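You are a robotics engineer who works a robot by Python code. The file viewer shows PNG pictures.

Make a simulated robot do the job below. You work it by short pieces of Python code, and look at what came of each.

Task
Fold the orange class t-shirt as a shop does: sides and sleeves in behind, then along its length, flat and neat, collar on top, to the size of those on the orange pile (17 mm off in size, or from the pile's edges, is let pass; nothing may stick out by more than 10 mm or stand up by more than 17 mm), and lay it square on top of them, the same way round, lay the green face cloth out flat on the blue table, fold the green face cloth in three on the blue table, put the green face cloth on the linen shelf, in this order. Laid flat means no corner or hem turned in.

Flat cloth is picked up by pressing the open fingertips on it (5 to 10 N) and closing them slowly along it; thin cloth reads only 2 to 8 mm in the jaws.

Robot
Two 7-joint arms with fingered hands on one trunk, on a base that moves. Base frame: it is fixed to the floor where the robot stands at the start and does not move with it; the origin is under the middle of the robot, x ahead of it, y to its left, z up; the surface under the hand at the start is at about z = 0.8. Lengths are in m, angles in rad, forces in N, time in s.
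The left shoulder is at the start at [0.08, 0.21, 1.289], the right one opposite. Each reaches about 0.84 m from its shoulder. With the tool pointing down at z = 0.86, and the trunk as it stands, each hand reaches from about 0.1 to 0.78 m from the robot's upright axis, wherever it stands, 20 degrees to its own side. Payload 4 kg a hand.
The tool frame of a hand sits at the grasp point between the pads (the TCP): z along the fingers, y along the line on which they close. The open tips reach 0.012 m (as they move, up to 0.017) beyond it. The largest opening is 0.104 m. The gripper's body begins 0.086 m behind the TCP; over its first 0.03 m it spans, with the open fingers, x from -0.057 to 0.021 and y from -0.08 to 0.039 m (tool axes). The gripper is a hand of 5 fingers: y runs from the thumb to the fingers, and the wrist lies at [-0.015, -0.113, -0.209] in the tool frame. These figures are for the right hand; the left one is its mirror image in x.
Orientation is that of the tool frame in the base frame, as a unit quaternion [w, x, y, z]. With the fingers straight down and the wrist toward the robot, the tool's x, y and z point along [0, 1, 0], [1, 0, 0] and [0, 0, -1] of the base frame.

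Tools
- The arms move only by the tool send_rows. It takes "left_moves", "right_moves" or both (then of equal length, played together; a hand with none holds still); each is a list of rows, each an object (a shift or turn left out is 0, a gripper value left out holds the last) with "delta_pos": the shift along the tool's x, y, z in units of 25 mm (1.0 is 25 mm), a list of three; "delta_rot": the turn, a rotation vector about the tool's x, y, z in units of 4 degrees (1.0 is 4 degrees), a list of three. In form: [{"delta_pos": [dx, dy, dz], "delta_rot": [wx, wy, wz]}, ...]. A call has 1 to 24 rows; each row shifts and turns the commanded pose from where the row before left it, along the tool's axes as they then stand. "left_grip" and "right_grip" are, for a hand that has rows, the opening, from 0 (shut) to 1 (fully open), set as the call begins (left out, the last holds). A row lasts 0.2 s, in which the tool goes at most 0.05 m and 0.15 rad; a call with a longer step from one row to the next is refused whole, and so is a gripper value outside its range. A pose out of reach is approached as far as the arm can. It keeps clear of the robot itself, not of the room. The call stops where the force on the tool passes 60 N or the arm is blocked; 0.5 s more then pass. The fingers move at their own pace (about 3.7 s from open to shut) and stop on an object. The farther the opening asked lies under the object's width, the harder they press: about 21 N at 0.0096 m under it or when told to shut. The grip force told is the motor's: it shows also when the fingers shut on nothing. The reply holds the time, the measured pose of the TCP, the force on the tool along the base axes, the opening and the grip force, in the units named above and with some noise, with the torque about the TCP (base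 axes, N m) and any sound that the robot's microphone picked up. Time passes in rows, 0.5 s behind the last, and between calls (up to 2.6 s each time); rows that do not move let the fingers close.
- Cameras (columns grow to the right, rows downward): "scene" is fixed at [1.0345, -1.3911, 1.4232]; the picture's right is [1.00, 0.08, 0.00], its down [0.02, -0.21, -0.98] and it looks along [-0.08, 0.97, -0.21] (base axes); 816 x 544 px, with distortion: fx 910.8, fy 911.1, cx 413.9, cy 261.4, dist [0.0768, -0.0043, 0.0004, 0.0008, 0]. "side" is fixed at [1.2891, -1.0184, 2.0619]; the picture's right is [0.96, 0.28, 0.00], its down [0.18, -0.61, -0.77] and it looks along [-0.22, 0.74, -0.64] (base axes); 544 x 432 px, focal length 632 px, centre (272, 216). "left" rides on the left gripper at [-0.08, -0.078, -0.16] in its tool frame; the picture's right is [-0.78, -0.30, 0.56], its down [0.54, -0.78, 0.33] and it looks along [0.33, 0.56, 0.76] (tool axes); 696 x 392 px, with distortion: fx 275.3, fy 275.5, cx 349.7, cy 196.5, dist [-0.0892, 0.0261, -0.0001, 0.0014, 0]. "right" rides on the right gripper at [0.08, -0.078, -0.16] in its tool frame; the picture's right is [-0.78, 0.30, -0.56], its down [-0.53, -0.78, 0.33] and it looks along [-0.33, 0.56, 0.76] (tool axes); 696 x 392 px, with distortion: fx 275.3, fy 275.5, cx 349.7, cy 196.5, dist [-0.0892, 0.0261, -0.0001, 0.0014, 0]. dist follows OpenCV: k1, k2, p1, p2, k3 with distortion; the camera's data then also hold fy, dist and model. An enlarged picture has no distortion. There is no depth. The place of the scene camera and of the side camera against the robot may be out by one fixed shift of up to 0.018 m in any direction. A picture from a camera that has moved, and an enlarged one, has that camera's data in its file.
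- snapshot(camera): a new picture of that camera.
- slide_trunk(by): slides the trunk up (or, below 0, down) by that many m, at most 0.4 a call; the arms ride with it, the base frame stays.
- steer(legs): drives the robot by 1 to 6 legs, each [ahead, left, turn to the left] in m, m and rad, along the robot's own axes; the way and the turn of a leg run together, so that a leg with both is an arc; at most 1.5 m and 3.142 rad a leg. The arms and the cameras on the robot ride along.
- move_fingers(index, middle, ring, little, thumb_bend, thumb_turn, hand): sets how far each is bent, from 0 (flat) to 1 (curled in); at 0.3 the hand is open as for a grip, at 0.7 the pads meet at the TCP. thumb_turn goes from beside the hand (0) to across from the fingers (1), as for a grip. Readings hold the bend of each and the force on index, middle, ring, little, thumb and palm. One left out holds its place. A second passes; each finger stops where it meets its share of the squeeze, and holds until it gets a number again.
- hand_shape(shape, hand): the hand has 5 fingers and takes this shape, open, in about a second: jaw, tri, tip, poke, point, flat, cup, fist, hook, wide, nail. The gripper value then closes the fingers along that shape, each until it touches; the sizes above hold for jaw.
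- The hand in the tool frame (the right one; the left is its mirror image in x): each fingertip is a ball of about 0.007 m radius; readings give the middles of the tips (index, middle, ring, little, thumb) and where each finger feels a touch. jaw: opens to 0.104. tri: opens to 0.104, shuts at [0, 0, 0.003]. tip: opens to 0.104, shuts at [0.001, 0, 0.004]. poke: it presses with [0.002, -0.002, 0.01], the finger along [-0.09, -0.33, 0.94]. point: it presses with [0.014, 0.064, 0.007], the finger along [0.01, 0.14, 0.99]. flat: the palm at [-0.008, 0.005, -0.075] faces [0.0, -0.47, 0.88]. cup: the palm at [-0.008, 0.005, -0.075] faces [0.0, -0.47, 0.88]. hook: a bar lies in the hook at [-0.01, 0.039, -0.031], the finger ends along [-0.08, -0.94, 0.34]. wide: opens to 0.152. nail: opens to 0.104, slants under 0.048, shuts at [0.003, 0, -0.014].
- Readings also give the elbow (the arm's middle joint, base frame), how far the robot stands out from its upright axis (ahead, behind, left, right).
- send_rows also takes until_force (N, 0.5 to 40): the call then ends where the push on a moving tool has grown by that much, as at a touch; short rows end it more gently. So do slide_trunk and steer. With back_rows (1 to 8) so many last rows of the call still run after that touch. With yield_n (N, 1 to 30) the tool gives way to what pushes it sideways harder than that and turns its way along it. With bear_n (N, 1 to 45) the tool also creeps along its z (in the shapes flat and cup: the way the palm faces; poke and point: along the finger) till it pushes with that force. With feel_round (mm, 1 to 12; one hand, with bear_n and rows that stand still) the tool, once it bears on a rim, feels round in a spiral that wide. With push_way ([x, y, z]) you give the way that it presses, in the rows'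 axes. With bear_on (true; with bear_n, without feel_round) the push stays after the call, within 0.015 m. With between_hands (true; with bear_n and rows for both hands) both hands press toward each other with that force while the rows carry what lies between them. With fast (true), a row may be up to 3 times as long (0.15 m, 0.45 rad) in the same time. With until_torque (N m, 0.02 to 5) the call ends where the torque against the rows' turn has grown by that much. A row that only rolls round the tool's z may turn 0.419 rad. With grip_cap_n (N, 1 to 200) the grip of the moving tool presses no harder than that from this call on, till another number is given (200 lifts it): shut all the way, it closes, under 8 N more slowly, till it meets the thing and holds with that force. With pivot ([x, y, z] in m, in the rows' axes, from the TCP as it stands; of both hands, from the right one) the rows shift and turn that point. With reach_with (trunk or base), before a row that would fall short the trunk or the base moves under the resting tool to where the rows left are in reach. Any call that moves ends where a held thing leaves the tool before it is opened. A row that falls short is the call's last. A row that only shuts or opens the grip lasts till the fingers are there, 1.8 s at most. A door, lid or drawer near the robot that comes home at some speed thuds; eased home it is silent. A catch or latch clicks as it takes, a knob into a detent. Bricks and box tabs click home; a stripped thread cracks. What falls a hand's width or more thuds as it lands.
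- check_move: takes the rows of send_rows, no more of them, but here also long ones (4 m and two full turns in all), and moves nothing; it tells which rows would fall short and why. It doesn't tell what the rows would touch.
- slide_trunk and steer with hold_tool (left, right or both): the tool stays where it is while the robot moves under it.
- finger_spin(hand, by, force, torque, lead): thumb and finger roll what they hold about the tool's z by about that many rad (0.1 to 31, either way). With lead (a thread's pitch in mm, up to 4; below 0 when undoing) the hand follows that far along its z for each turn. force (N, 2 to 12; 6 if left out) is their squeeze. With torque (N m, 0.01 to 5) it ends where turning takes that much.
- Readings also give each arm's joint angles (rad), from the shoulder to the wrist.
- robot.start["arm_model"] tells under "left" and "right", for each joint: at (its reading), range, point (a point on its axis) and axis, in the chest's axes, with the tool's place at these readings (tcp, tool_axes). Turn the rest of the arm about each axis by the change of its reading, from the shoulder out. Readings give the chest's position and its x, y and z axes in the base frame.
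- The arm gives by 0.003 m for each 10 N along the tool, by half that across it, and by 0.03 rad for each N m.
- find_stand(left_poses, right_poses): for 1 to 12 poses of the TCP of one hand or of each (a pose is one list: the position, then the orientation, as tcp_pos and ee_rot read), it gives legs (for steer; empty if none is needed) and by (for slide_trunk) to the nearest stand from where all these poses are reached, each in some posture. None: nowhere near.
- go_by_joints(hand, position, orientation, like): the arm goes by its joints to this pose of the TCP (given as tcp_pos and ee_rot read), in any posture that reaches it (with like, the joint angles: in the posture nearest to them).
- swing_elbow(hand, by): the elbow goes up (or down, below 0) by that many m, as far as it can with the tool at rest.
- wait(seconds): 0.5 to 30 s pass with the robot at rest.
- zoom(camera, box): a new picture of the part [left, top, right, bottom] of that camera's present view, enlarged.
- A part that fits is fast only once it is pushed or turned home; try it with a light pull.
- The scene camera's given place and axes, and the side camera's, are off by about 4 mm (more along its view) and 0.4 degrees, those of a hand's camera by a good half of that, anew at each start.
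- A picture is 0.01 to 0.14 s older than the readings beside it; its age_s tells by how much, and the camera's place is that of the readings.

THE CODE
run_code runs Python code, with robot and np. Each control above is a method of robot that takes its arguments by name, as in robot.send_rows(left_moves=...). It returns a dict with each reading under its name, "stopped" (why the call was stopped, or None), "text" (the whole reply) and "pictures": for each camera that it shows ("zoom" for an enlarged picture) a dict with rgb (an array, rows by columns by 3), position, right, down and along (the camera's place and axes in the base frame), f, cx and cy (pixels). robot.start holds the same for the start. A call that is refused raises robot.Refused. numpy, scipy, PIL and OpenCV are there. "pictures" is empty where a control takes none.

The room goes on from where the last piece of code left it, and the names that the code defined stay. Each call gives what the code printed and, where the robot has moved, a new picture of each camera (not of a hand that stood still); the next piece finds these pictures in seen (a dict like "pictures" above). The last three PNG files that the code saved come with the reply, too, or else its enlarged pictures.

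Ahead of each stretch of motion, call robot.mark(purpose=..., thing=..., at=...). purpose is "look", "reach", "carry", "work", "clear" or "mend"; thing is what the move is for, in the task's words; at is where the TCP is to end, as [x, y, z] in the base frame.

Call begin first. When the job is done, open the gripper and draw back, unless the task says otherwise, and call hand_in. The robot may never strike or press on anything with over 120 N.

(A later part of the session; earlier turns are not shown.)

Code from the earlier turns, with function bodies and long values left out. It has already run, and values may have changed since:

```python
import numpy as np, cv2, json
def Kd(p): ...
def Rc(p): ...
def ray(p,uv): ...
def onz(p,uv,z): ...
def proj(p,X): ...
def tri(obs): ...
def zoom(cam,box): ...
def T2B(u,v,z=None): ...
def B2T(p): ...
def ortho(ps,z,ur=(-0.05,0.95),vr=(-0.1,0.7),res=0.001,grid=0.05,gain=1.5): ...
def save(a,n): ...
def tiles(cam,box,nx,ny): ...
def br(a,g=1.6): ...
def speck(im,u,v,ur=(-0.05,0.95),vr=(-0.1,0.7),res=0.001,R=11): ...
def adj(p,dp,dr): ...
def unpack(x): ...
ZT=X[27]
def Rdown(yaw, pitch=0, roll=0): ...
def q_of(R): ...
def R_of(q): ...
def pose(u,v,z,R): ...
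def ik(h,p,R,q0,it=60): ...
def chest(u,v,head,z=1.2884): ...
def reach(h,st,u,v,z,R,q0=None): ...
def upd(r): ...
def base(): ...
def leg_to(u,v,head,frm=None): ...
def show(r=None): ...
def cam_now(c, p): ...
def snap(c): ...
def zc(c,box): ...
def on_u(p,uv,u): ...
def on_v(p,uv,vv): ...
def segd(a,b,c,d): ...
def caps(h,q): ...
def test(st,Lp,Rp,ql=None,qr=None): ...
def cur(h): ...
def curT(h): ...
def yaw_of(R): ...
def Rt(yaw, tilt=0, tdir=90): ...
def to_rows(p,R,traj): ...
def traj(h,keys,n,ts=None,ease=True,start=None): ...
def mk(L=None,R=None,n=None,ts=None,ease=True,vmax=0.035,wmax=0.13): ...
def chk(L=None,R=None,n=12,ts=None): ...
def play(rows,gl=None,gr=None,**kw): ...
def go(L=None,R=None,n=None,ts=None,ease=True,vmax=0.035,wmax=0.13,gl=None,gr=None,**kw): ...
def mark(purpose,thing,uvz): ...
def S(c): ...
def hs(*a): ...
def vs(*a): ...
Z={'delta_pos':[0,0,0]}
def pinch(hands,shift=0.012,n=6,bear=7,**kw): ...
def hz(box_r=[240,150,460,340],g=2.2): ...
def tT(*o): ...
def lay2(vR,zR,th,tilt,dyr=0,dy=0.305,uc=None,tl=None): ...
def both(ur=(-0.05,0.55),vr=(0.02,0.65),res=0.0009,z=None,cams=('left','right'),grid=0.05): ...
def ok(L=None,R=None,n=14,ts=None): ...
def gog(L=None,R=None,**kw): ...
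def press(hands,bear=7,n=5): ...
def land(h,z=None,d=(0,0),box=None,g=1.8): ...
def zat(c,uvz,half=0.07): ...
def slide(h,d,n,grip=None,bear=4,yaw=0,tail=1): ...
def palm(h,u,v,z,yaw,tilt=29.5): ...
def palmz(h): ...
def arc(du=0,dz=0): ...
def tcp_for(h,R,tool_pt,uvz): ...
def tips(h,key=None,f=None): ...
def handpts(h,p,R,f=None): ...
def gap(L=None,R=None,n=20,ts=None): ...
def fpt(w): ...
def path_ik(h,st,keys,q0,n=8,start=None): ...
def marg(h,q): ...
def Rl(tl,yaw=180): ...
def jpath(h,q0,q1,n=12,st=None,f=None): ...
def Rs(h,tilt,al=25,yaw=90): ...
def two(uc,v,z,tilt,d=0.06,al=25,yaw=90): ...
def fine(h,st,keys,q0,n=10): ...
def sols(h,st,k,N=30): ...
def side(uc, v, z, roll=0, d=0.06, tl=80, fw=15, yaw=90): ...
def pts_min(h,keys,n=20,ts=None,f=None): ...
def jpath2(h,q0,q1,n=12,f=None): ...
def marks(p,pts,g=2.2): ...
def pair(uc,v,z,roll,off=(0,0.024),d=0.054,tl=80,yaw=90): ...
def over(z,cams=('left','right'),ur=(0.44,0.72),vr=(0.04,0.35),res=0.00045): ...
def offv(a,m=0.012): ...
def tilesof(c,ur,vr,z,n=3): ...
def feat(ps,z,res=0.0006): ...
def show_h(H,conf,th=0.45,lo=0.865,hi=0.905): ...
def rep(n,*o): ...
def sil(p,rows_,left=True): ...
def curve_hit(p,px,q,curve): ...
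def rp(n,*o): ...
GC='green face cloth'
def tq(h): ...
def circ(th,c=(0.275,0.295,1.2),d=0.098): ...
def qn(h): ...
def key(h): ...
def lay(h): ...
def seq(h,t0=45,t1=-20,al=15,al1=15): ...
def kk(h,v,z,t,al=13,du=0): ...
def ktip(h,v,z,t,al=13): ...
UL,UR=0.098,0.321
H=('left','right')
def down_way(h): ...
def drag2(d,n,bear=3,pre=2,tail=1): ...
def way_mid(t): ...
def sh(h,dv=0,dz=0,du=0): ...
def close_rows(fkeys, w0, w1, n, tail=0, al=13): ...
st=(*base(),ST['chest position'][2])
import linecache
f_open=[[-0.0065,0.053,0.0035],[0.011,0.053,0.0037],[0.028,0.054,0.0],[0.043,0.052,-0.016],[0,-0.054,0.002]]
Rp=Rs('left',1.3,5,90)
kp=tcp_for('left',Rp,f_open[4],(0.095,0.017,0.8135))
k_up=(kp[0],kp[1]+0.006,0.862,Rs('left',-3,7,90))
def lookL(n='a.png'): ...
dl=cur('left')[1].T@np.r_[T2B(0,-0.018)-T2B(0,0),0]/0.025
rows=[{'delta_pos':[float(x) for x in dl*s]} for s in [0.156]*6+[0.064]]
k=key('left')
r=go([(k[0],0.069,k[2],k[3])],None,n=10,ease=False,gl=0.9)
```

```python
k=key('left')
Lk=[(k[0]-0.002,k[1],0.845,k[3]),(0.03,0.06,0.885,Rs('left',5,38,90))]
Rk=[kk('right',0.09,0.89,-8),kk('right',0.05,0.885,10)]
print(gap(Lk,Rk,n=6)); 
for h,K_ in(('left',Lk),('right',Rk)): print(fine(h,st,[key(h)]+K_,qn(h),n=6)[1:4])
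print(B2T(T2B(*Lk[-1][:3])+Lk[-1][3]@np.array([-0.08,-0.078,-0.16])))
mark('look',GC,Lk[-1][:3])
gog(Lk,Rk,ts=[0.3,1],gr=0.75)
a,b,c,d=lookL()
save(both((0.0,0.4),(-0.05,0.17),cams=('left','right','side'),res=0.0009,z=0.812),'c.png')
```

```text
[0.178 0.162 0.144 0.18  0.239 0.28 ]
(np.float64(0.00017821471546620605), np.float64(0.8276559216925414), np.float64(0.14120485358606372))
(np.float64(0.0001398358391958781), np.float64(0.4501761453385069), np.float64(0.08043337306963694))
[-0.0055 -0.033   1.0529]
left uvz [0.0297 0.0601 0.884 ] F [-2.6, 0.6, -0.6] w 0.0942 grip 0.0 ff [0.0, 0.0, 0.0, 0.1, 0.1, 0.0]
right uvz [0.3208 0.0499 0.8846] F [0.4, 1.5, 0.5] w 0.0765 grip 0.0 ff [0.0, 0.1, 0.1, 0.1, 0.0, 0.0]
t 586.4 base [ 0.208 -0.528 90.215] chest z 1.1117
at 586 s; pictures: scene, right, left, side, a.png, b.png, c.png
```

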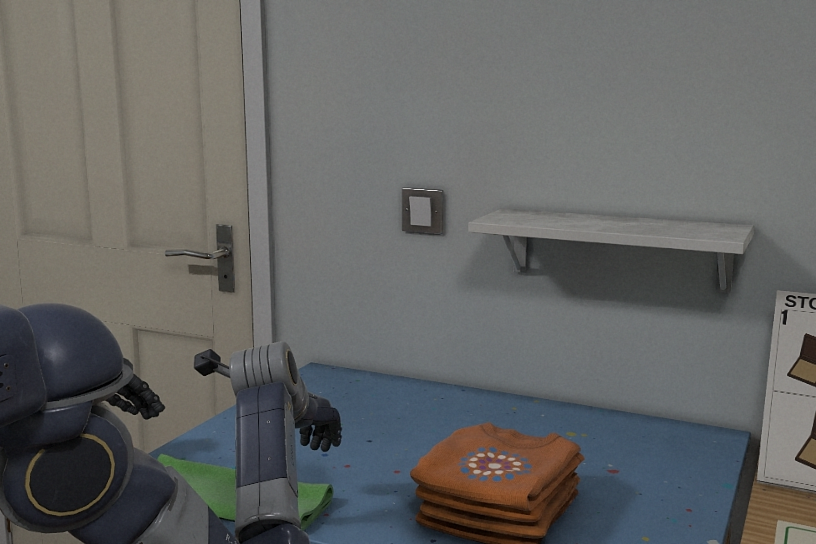

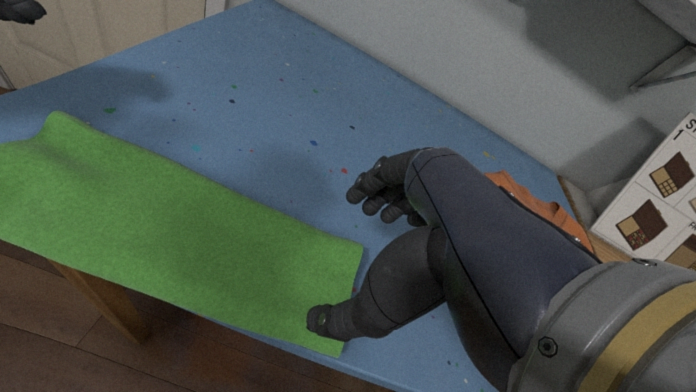

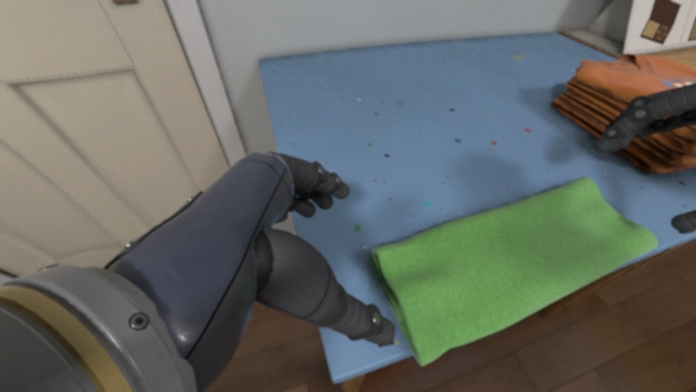

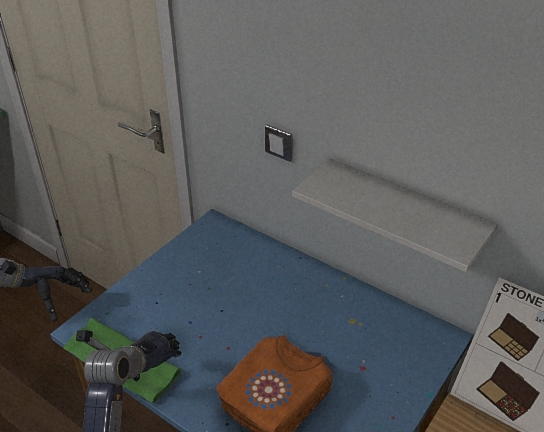

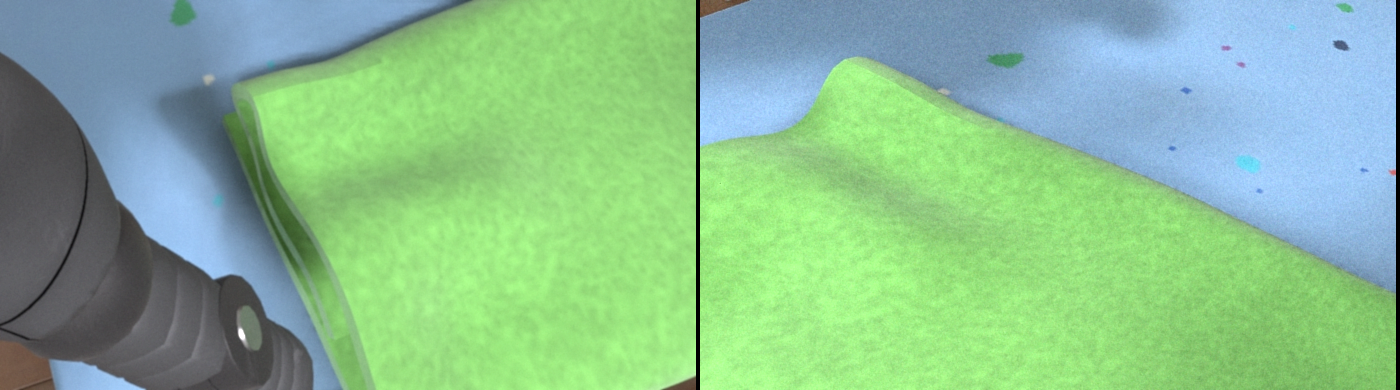

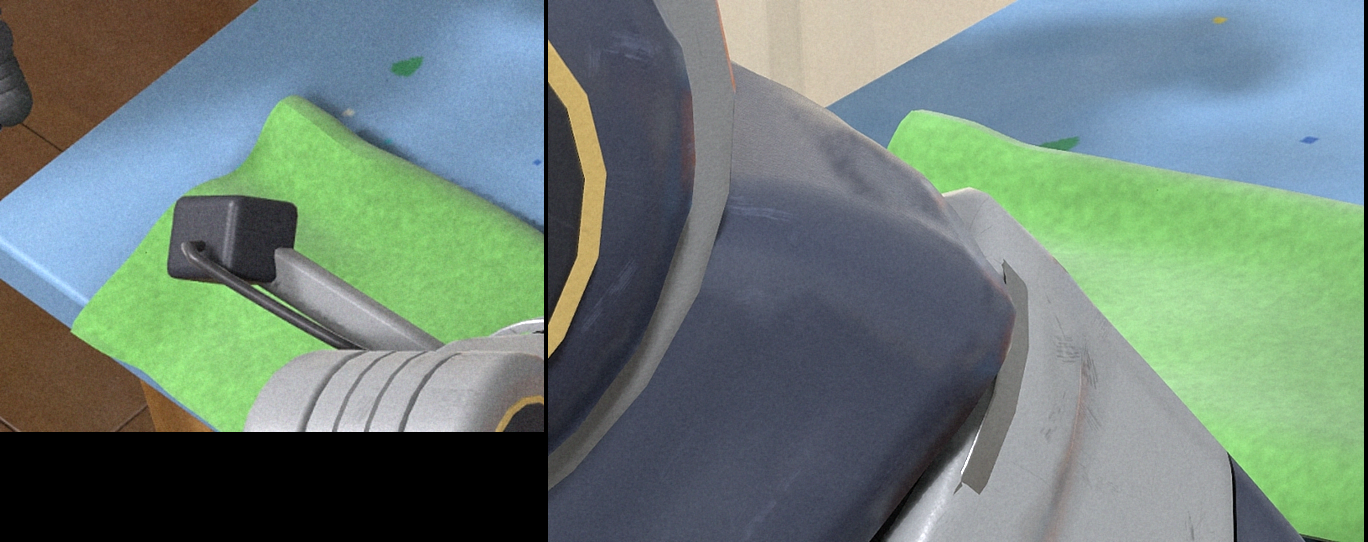

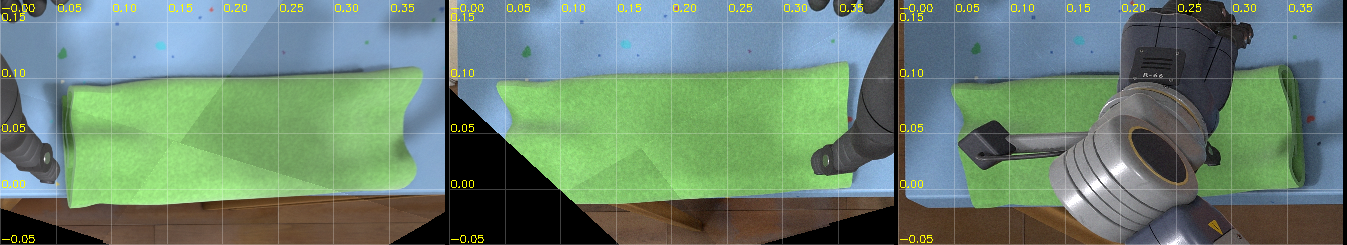

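```python
a=zc('left',[355,235,465,375]); print(a['rgb'].shape)
save(cv2.resize(br(a['rgb'],1.7),None,fx=1.9,fy=1.9,interpolation=cv2.INTER_CUBIC),'a.png')
d=zat('scene',(0.33,0.05,0.81),0.075); c=zat('side',(0.36,0.05,0.81),0.075)
save(hs(br(d['rgb'],1.9),br(c['rgb'],2.2)),'b.png')
```

```text
(390, 696, 3)
at 586 s; pictures: a.png, b.png
```

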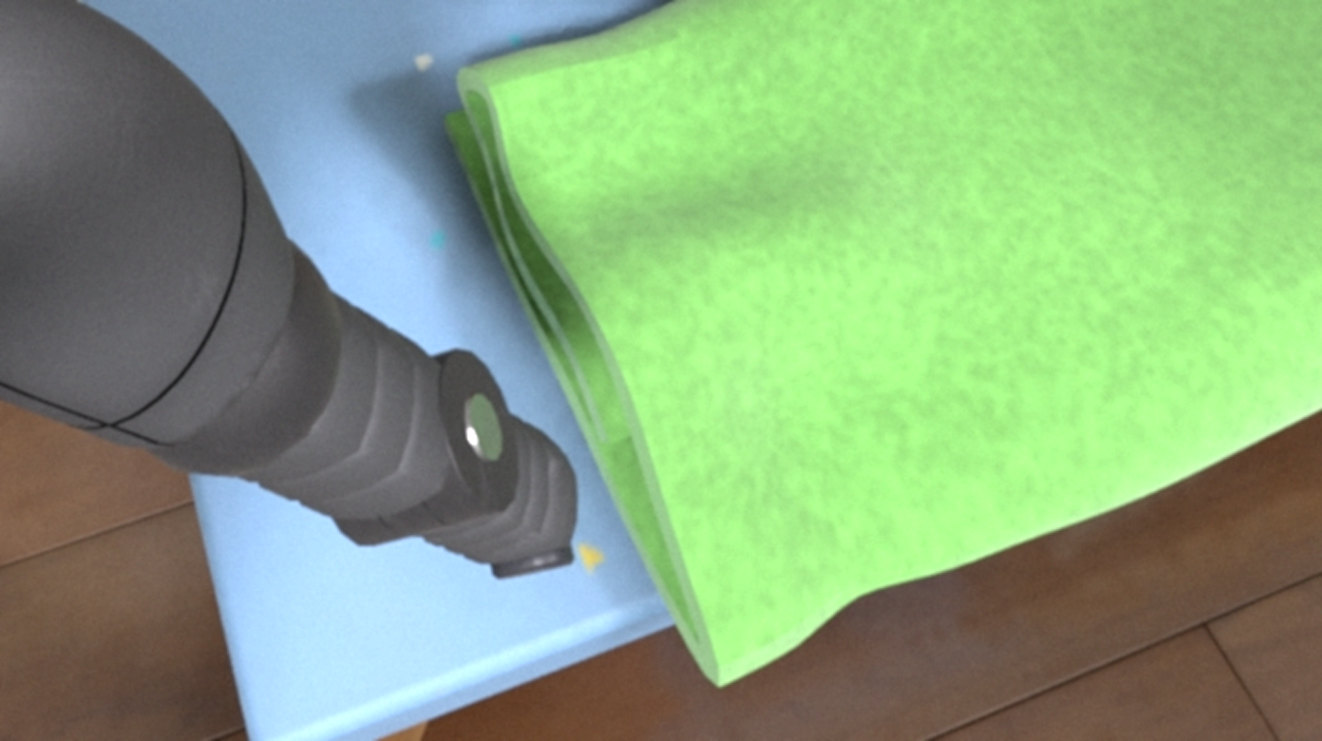

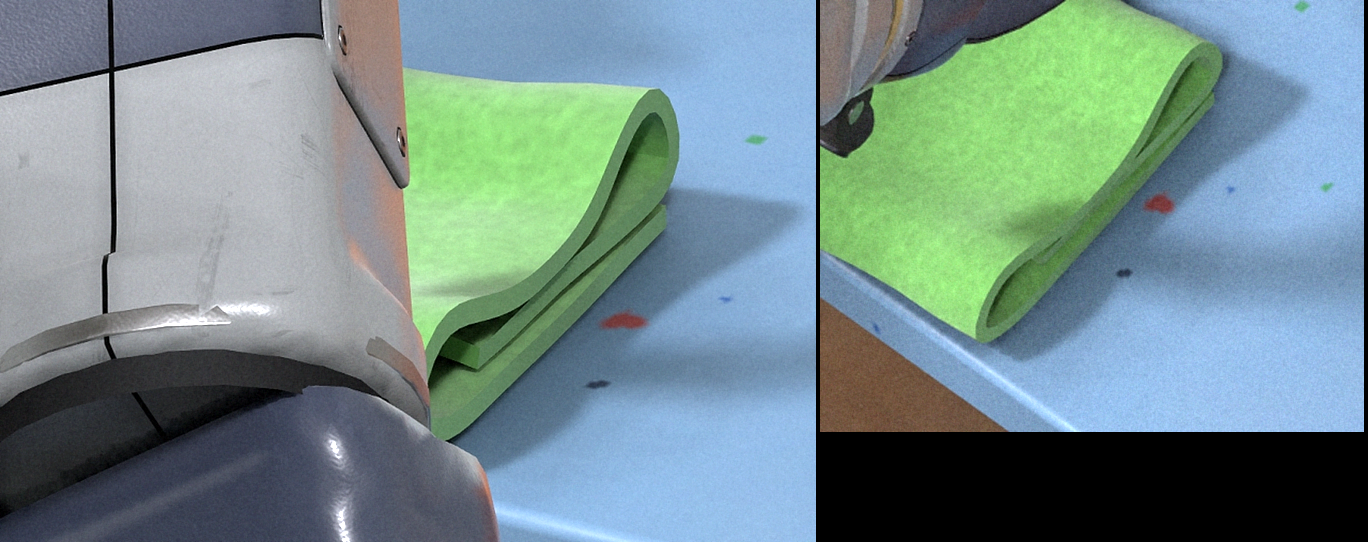

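```python
s=1/1.9
P0=B2T(onz(a,(450*s,118*s),0.803)); P1=B2T(onz(a,(668*s,600*s),0.802)); print('bottom hem corner',P0,P1)
u0=P0[0]
for n,px in[('flap hem',(602,440)),('crease2',(718,684)),('crease1 far',(462,75)),('crease1 top',(488,88)),('dip',(522,210)),('ruck',(580,300)),('ruck2',(610,365)),('top',(655,490)),('top',(690,590))]:
    print(n,np.round(on_u(a,(px[0]*s,px[1]*s),u0+0.003),3))
Q0=B2T(onz(d,(665,228),ZT)); print('right bottom hem',Q0)
for n,px in[('crease1 top',(655,90)),('crease1 far',(678,140)),('flap hem',(482,355)),('dip',(560,255)),('crease 2 top',(450,312))]:
    print(n,np.round(on_u(d,px,Q0[0]),3))
Q1=B2T(onz(c,(392,105),ZT+0.002)); print(Q1)
for n,px in[('crease1 top',(385,43)),('crease1 far',(402,60)),('flap hem',(232,258)),('crease 2',(160,338)),('crease 2 top',(178,285))]:
    print(n,np.round(on_u(c,px,Q1[0]),3))
```

```text
bottom hem corner [0.059 0.088 0.803] [ 0.063  -0.0032  0.802 ]
flap hem [0.062 0.022 0.806]
crease2 [ 0.062 -0.017  0.814]
crease1 far [0.062 0.091 0.813]
crease1 top [0.062 0.08  0.826]
dip [0.062 0.06  0.815]
ruck [0.062 0.038 0.827]
ruck2 [0.062 0.027 0.828]
top [0.062 0.008 0.823]
top [ 0.062 -0.005  0.82 ]
right bottom hem [0.3517 0.1044 0.7991]
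crease1 top [0.352 0.102 0.828]
crease1 far [0.352 0.11  0.815]
flap hem [0.352 0.039 0.804]
dip [0.352 0.067 0.811]
crease 2 top [0.352 0.029 0.817]
[0.3535 0.102  0.8011]
crease1 top [0.354 0.103 0.829]
crease1 far [0.354 0.108 0.815]
flap hem [0.354 0.038 0.802]
crease 2 [0.354 0.009 0.798]
crease 2 top [0.354 0.018 0.812]
at 586 s; pictures: none, as the robot has not moved
```

```python
K={'left':[ktip('left',0.044,0.86,4),ktip('left',0.043,0.826,3)],'right':[ktip('right',0.064,0.86,4),ktip('right',0.062,0.826,3)]}
print(gap(K['left'],K['right'],n=6))
mark('work',GC,K['right'][-1][:3])
gog(K['left'],K['right'],ts=[0.68,1],vmax=0.025,wmax=0.12)
drag2({'left':(0,0.031),'right':(0,0.008)},6,bear=6.5,pre=4)
print(tips('left')[:3],tips('right')[:3])
K={h:[sh(h,0,0.02),ktip(h,0.062,0.872,12)] for h in H}
mark('clear',GC,K['right'][-1][:3])
r=go(K['left'],K['right'],n=6,gl=0.88,gr=0.88); show(r)
save(hs(br(zat('scene',(0.25,0.05,0.81),0.17)['rgb'],1.7),br(zat('side',(0.21,0.05,0.81),0.2)['rgb'],1.6)),'a.png')
save(both((0.0,0.42),(-0.05,0.18),cams=('left','right','side'),res=0.0009,z=0.813),'c.png')
```

```text
[0.244 0.187 0.142 0.142 0.142 0.142]
left uvz [ 0.0983 -0.0122  0.8299] F [-2.8, -0.5, -1.1] w 0.0942 grip 0.0 ff [0.0, 0.0, 0.0, 0.1, 0.1, 0.1]
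right uvz [0.3212 0.0155 0.8292] F [1.5, 1.4, 0.6] w 0.0765 grip 0.1 ff [0.0, 0.0, 0.0, 0.0, 0.0, 0.1]
t 588.8 base [ 0.208 -0.528 90.215] chest z 1.1116
left uvz [0.1018 0.0188 0.8182] F [-2.0, -3.3, 5.8] w 0.0938 grip 0.1 ff [0.0, 0.1, 0.1, 0.0, 0.0, 0.1]
right uvz [0.3176 0.023  0.8188] F [-0.7, -1.3, 4.5] w 0.0766 grip 0.0 ff [0.1, 0.0, 0.0, 0.0, 0.1, 0.0]
t 591.5 base [ 0.208 -0.528 90.215] chest z 1.1116
[[0.1085 0.0721 0.8192]
 [0.0928 0.0732 0.8155]
 [0.0758 0.0736 0.8146]] [[0.3115 0.0687 0.8191]
 [0.3273 0.0697 0.8159]
 [0.3455 0.0688 0.8158]]
left uvz [0.0978 0.0085 0.8637] F [0.5, 0.5, -0.9] w 0.0896 grip 0.2 ff [0.0, 0.0, 0.0, 0.0, 0.0, 0.1]
right uvz [0.3209 0.0154 0.866 ] F [-2.7, 0.8, -1.4] w 0.0907 grip 0.1 ff [0.1, 0.1, 0.0, 0.1, 0.0, 0.0]
t 593.2 base [ 0.208 -0.528 90.215] chest z 1.1114
Traceback (most recent call last):
  File "code215", line 12, in <module>
    save(both((0.0,0.42),(-0.05,0.18),cams=('left','right','side'),res=0.0009,z=0.813),'c.png')
         ~~~~^^^^^^^^^^^^^^^^^^^^^^^^^^^^^^^^^^^^^^^^^^^^^^^^^^^^^^^^^^^^^^^^^^^^^^^^^
  File "code28", line 11, in both
    p=snap(c); h,w=p['rgb'].shape[:2]
  File "code10", line 6, in snap
    def snap(c): return cam_now(c,robot.snapshot(camera=c)['pictures'][c])
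                        ~~~~~~~^^^^^^^^^^^^^^^^^^^^^^^^^^^^^^^^^^^^^^^^^^^
  File "code10", line 5, in cam_now
    M=Rc(p).T@Rc(P0[c]); return adj(p,M@CAL[c][0],M@CAL[c][1])
                 ~~^^^
IndexError: only integers, slices (`:`), ellipsis (`...`), numpy.newaxis (`None`) and integer or boolean arrays are valid indices
at 593 s; pictures: scene, right, left, side, a.png
```

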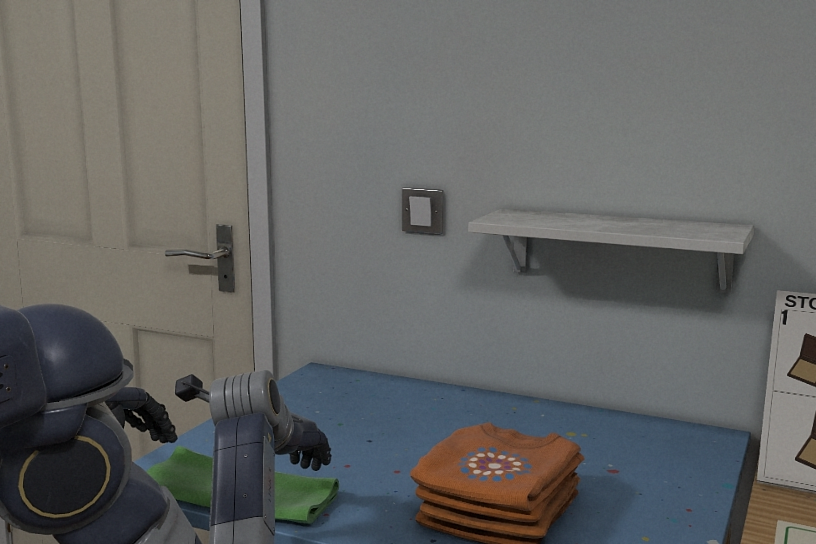

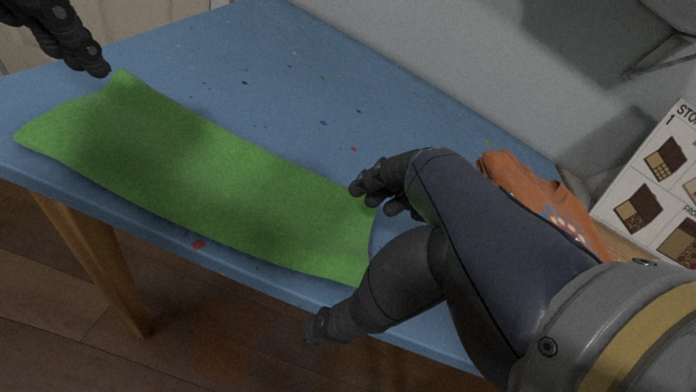

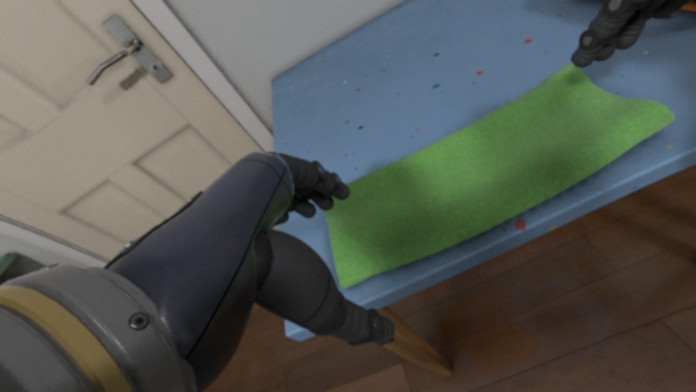

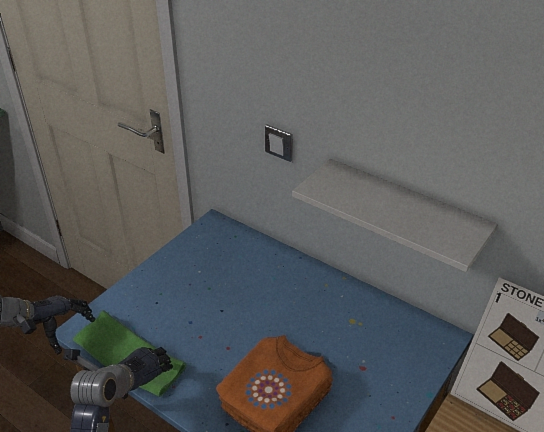

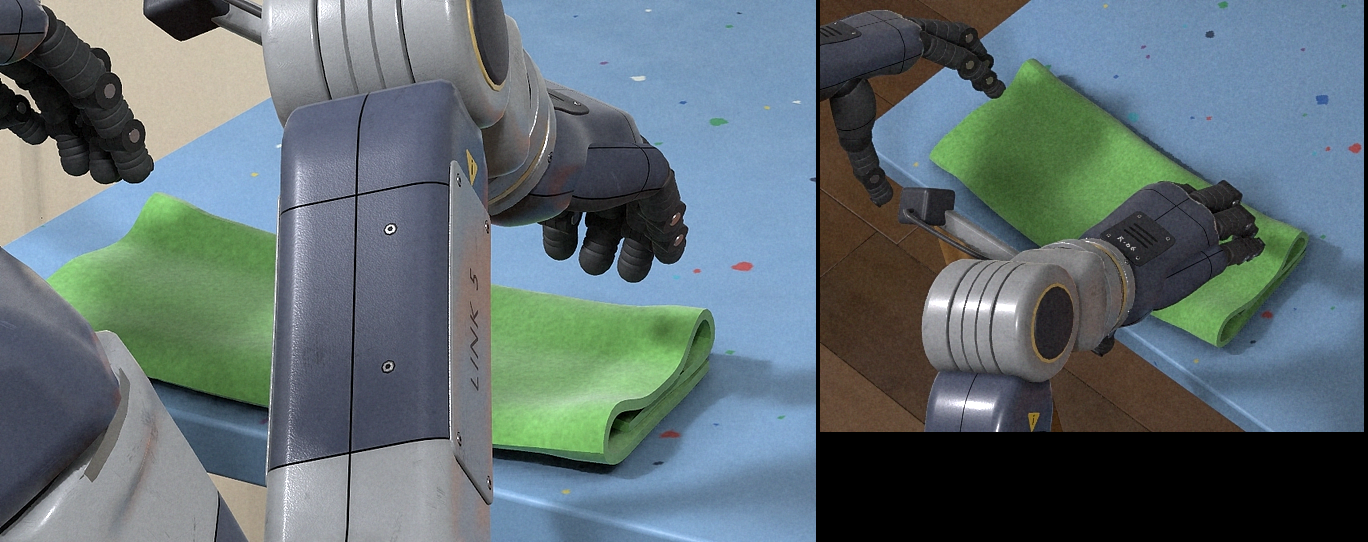

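```python
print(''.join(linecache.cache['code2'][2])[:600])
P0=dict(robot.start['pictures'])
for c_ in('left','right'): print(c_,np.round(P0[c_]['position'],3),np.round(P0[c_]['along'],3))
save(both((0.0,0.42),(-0.05,0.18),cams=('left','right','side'),res=0.0009,z=0.813),'c.png')
```

```text
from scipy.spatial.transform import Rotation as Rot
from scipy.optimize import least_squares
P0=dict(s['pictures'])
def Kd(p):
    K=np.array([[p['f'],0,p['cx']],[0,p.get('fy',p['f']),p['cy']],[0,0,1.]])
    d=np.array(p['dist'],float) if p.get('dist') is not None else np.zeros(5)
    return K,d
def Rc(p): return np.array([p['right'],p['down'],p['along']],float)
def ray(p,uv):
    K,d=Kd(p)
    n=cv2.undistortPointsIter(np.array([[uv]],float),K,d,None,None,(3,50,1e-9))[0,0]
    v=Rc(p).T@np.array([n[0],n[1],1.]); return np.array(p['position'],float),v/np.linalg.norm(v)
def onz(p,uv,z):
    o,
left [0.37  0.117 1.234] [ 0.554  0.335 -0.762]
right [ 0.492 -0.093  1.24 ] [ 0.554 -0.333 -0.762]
at 593 s; pictures: c.png
```

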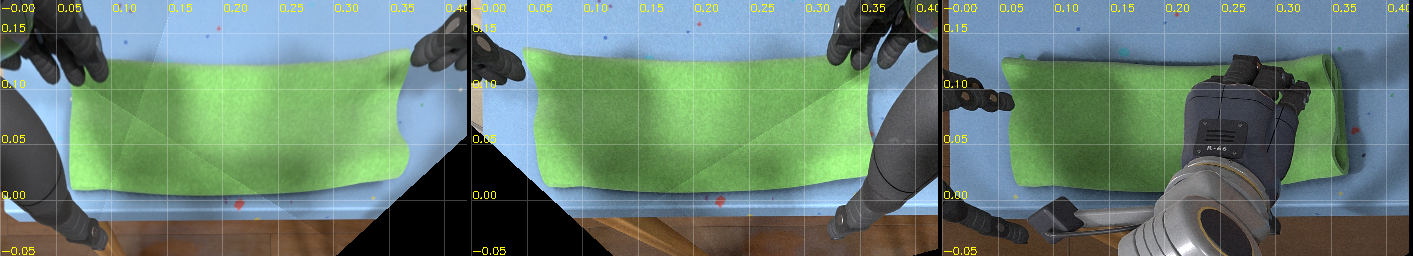

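```python
r=upd(robot.wait(seconds=1.5))
K={'left':[ktip('left',0.070,0.826,14)],'right':[ktip('right',0.078,0.826,14)]}
for h in H: print(tips(h,K[h][-1])[[1,4]])
mark('reach',GC,K['right'][-1][:3])
gog(K['left'],K['right'],vmax=0.015)
r=upd(robot.send_rows(left_moves=[Z]*4,right_moves=[Z]*4,bear_n=7,push_way=way_mid(14))); show(r)
zt={h:tips(h)[1][2] for h in H}; v0={h:tips(h)[1][1] for h in H}; print(zt,v0)
K={h:[ktip(h,(v0[h]+0.011)/2,zt[h]-0.0005,28),ktip(h,0.011,zt[h]-0.0005,44)] for h in H}
mark('work',GC,K['right'][-1][:3])
assert ok(K['left'],K['right'])
r=play(mk(K['left'],K['right'],n=11),bear_n=8,push_way=way_mid(29)); show(r)
print(tips('left'),tips('right'))
pL=snap('left');pR=snap('right');pS=zat('scene',(0.25,0.0,0.8),0.16);pD=zat('side',(0.21,0.02,0.81),0.2)
save(hs(br(pS['rgb'],1.7),br(pD['rgb'],1.6)),'a.png')
save(hs(br(pL['rgb'],1.4),br(pR['rgb'],1.7)),'b.png')
save(both((0.0,0.47),(-0.08,0.2),cams=('side',),res=0.0007,z=0.81),'c.png')
```

```text
[[ 0.0882  0.07    0.826 ]
 [ 0.0993 -0.0347  0.8027]]
[[ 0.3311  0.078   0.826 ]
 [ 0.3203 -0.027   0.8026]]
left uvz [0.0983 0.0176 0.8184] F [-1.2, 1.3, -0.1] w 0.0896 grip 0.0 ff [0.1, 0.0, 0.0, 0.1, 0.1, 0.0]
right uvz [0.3211 0.025  0.8189] F [0.0, 3.2, -0.2] w 0.0907 grip 0.1 ff [0.0, 0.0, 0.0, 0.0, 0.0, 0.0]
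t 596.2 base [ 0.208 -0.528 90.215] chest z 1.1116
left uvz [0.1002 0.0174 0.8099] F [-1.6, 0.3, 2.8] w 0.0898 grip 0.1 ff [0.0, 0.0, 0.1, 0.1, 0.0, 0.0]
right uvz [0.3187 0.0247 0.809 ] F [0.6, 0.4, 2.9] w 0.0909 grip 0.0 ff [0.1, 0.0, 0.0, 0.0, 0.0, 0.0]
t 597.5 base [ 0.208 -0.528 90.215] chest z 1.1117
{'left': np.float64(0.8171073880079117), 'right': np.float64(0.8159342296351715)} {'left': np.float64(0.070125404047618), 'right': np.float64(0.0789223662551746)}
left uvz [ 0.0988 -0.0314  0.7836] F [-0.4, 1.4, 3.7] w 0.0902 grip 0.1 ff [0.1, 0.0, 0.1, 0.1, 0.0, 0.0]
right uvz [ 0.3199 -0.0324  0.7819] F [2.4, 4.4, 3.9] w 0.0917 grip 0.1 ff [0.0, 0.0, 0.1, 0.1, 0.0, 0.0]
t 600.3 base [ 0.209 -0.528 90.215] chest z 1.1117
[[ 0.1053  0.0086  0.8184]
 [ 0.089   0.0108  0.8161]
 [ 0.072   0.0119  0.8148]
 [ 0.0534  0.0021  0.8238]
 [ 0.1002 -0.0679  0.7433]] [[ 0.3126  0.0073  0.8176]
 [ 0.3297  0.011   0.8152]
 [ 0.3457  0.0101  0.8161]
 [ 0.3665  0.0002  0.8238]
 [ 0.3193 -0.069   0.7417]]
at 600 s; pictures: scene, right, left, side, a.png, b.png, c.png
```

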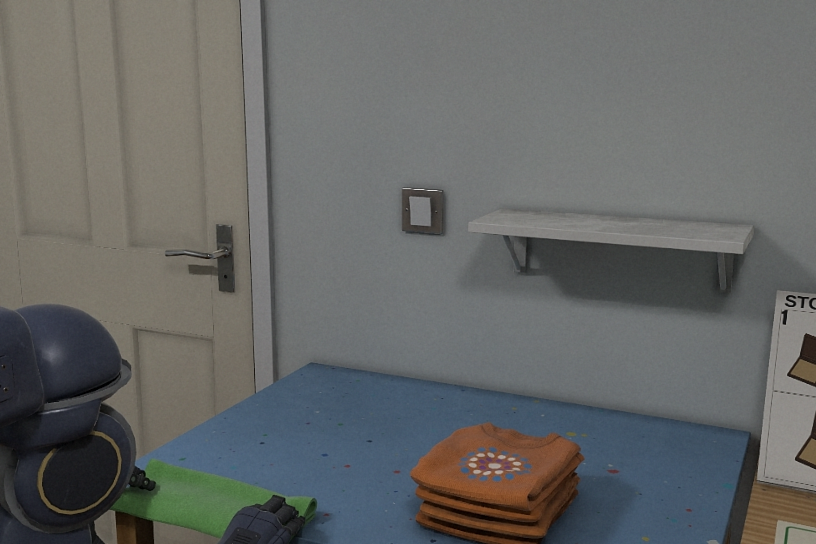

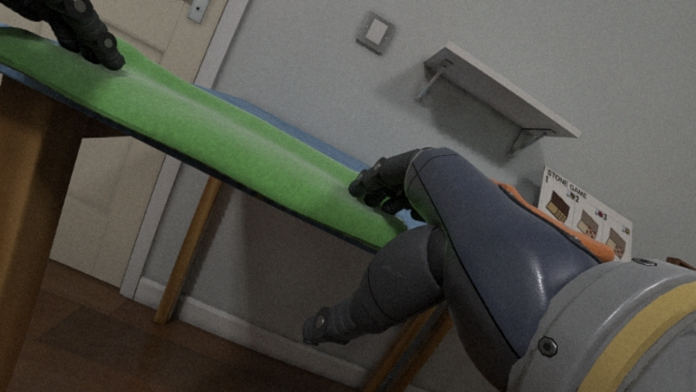

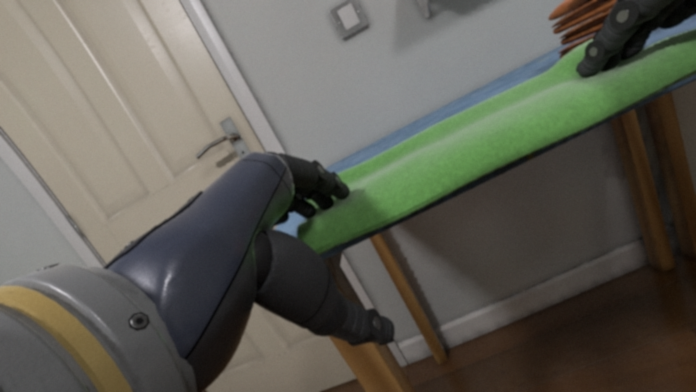

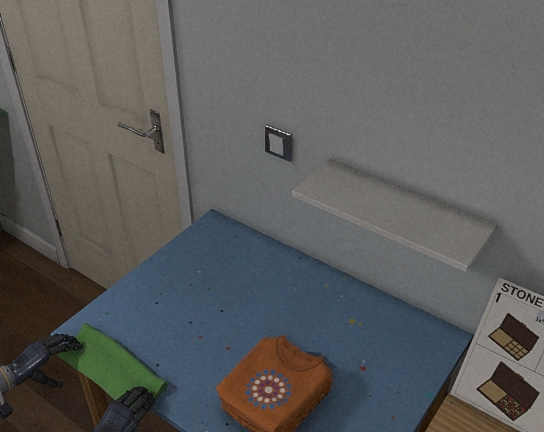

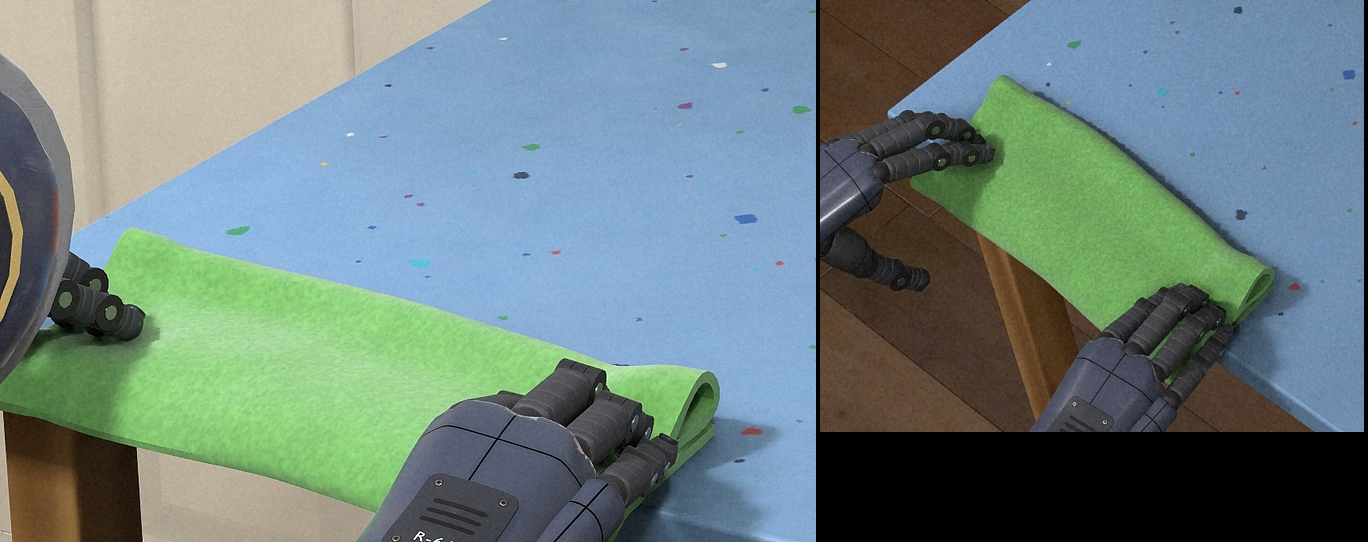

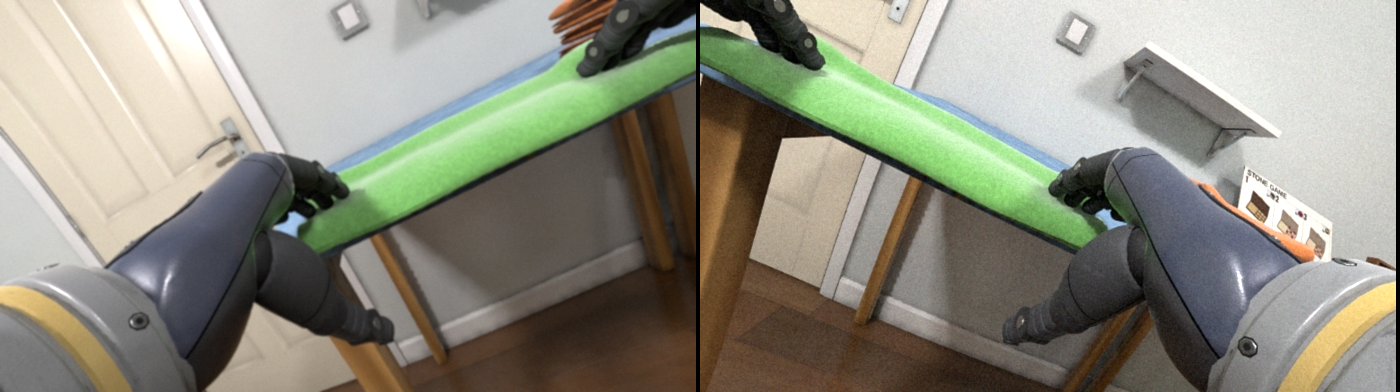

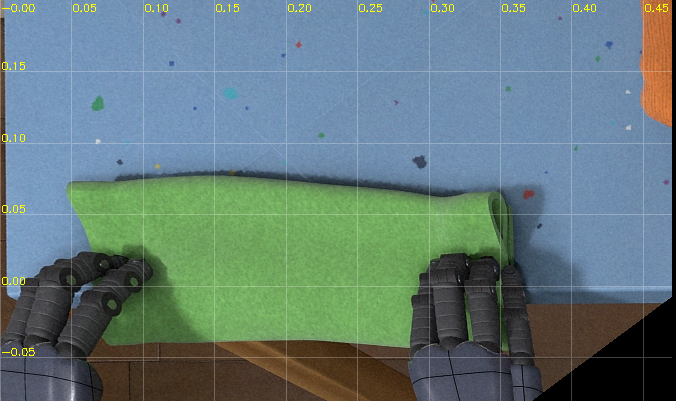

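```python
FK={h:[(0,tips(h)[1][1],0.8148,44),(0.5,0.010,0.8148,52),(1,0.009,0.8148,53)] for h in H}
rows=close_rows(FK,0.0905,0.035,10)
print(robot.check_move(**rows)['text'][:30])
mark('reach',GC,(UR,-0.008,0.797))
r=play(rows,0.335,0.335); show(r)
print(tips('left'),tips('right'))
save(hs(br(zc('left',[260,130,460,320])['rgb'],1.4),br(zc('right',[236,130,436,320])['rgb'],1.7)),'b.png')
save(hs(br(zat('scene',(0.22,0.0,0.8),0.16)['rgb'],1.7),br(zat('side',(0.21,0.02,0.81),0.2)['rgb'],1.6)),'a.png')
```

```text
every row is in reach
left fin
left uvz [ 0.098  -0.0112  0.7981] F [0.2, 1.9, 3.6] w 0.0363 grip 0.0 ff [0.0, 0.0, 0.0, 0.1, 0.0, 0.1]
right uvz [ 0.3212 -0.0128  0.7966] F [-0.2, 3.3, 5.1] w 0.0378 grip 0.7 ff [0.0, 0.0, 0.1, 0.0, 0.0, 0.1]
t 602.9 base [ 0.208 -0.528 90.215] chest z 1.1118
[[ 0.1051  0.0062  0.8166]
 [ 0.0883  0.011   0.8173]
 [ 0.072   0.01    0.8157]
 [ 0.0538  0.0042  0.8208]
 [ 0.0989 -0.0241  0.7764]] [[ 0.314   0.0059  0.8162]
 [ 0.3308  0.0101  0.8169]
 [ 0.3489  0.0094  0.815 ]
 [ 0.3654  0.0021  0.8193]
 [ 0.3194 -0.0251  0.7749]]
at 603 s; pictures: scene, right, left, side, b.png, a.png
```

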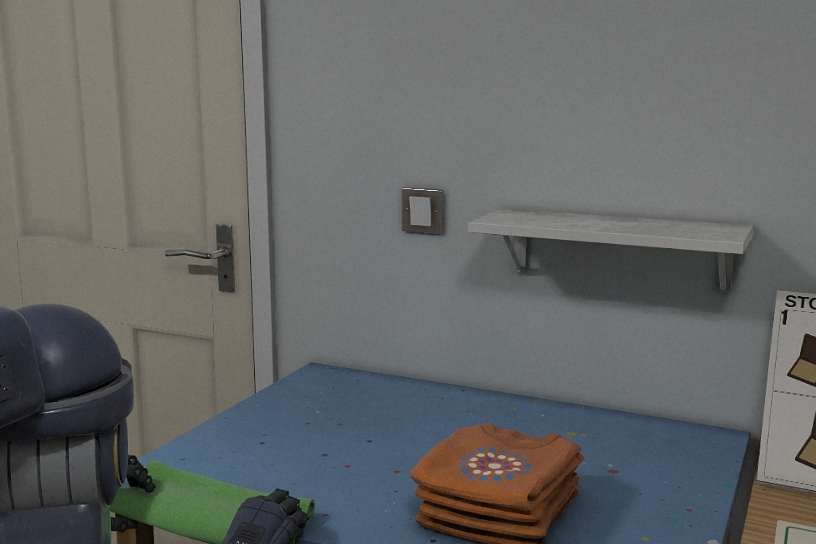

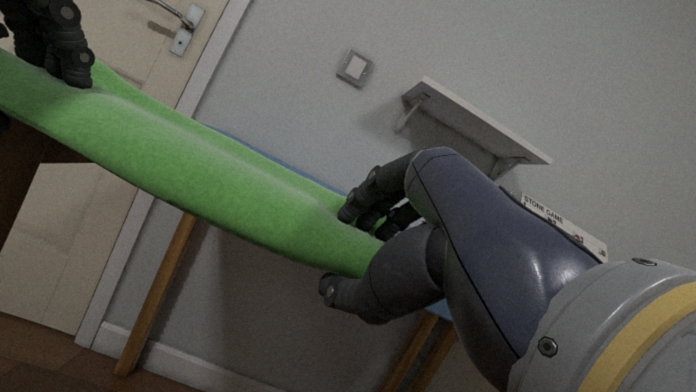

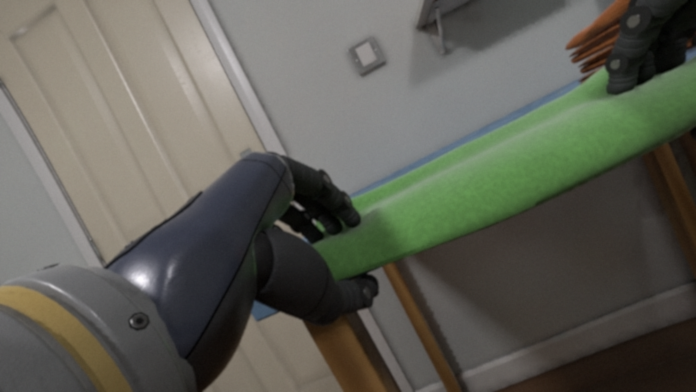

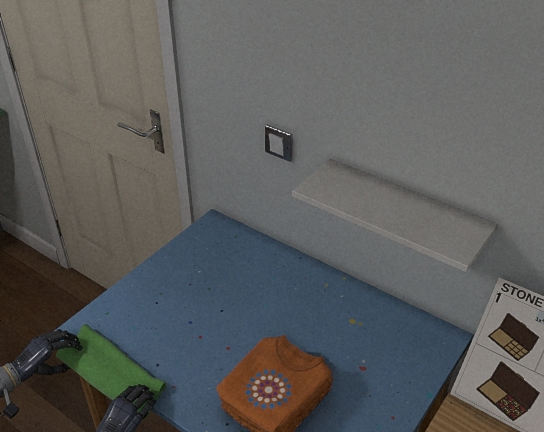

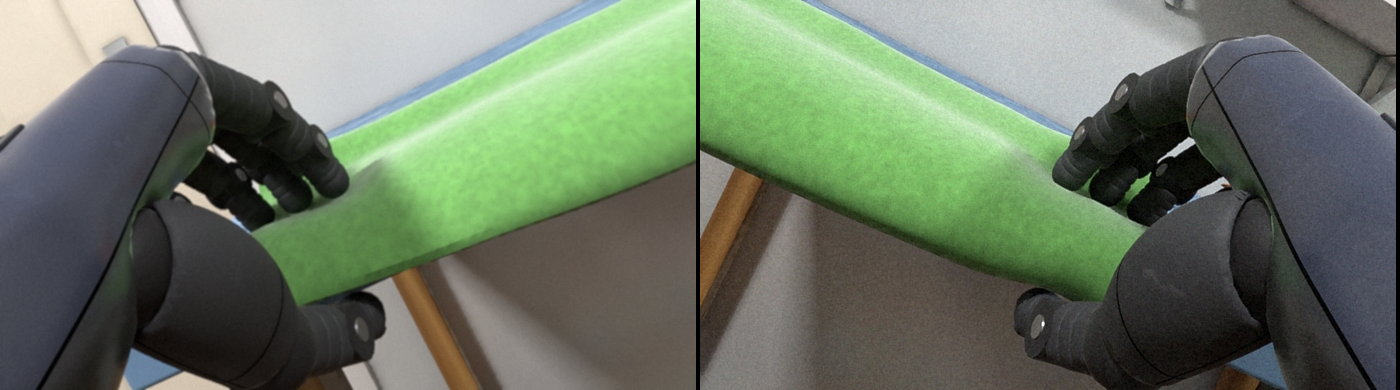

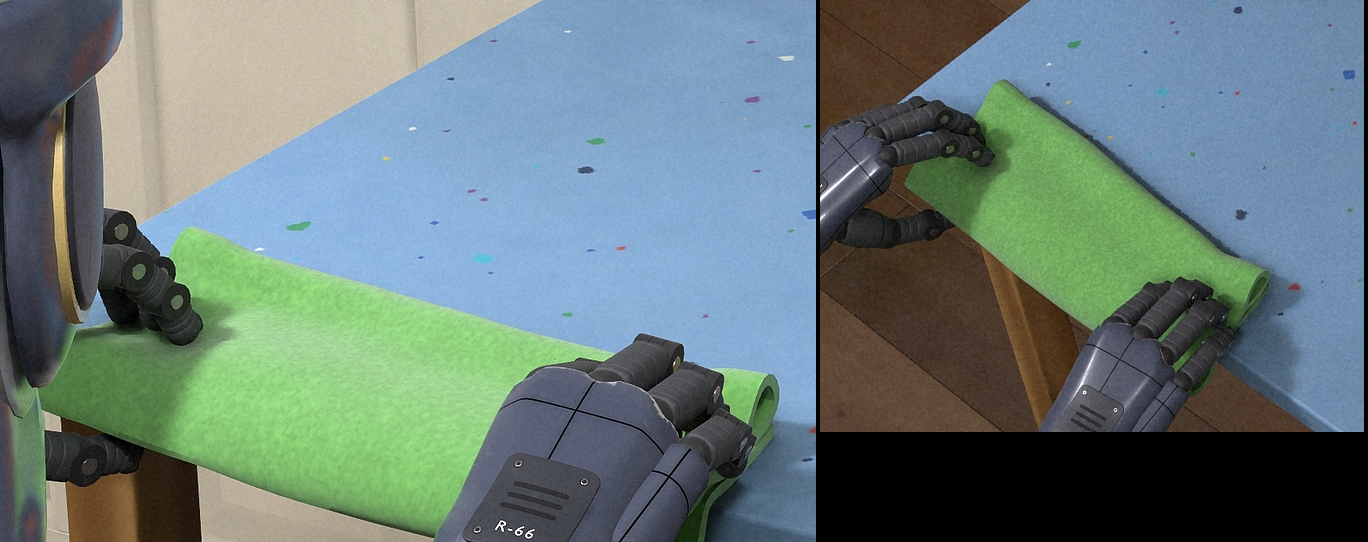

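```python
K={h:[kk(h,-0.0105,0.811,53)] for h in H}
rows=mk(K['left'],K['right'],n=6,ease=False)
for h in rows: rows[h]+= [Z]*4
r=play(rows,0.0,0.0); show(r)
print(tips('left'),tips('right'))
mark('carry',GC,(UR,0.0,0.86))
K={h:[kk(h,-0.008,0.83,53),kk(h,0.0,0.865,52)] for h in H}
gog(K['left'],K['right'],n=6)
save(hs(br(snap('left')['rgb'],1.4),br(snap('right')['rgb'],1.7)),'b.png')
save(hs(br(zat('scene',(0.24,0.0,0.85),0.16)['rgb'],1.7),br(zat('side',(0.21,0.02,0.85),0.2)['rgb'],1.6)),'a.png')
```

```text
left uvz [ 0.0978 -0.0103  0.8128] F [-1.2, 3.6, 7.1] w 0.001 grip 20.6 ff [0.1, 0.0, 0.0, 0.1, 0.0, 0.1]
right uvz [ 0.3212 -0.0098  0.8093] F [0.0, 2.6, 2.6] w 0.0158 grip 20.9 ff [0.0, 0.1, 0.1, 0.0, 0.0, 0.0]
t 605.4 base [ 0.208 -0.528 90.215] chest z 1.1118
[[ 0.1088 -0.0036  0.8182]
 [ 0.0878  0.002   0.816 ]
 [ 0.071  -0.0007  0.8136]
 [ 0.0527 -0.0094  0.8169]
 [ 0.1004 -0.0132  0.8038]] [[ 0.315   0.0025  0.8212]
 [ 0.3313  0.0064  0.8197]
 [ 0.3484  0.0049  0.8163]
 [ 0.3659 -0.0033  0.8214]
 [ 0.3192 -0.0121  0.8082]]
left uvz [0.0977 0.001  0.8627] F [-0.3, 0.9, -1.5] w 0.0005 grip 20.9 ff [0.0, 0.0, 0.0, 0.0, 0.1, 0.0]
right uvz [0.3212 0.0002 0.8648] F [1.4, 3.8, -1.8] w 0.0126 grip 20.8 ff [0.0, 0.0, 0.0, 0.1, 0.0, 0.0]
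t 607.4 base [ 0.209 -0.528 90.215] chest z 1.1117
at 608 s; pictures: scene, right, left, side, b.png, a.png
```

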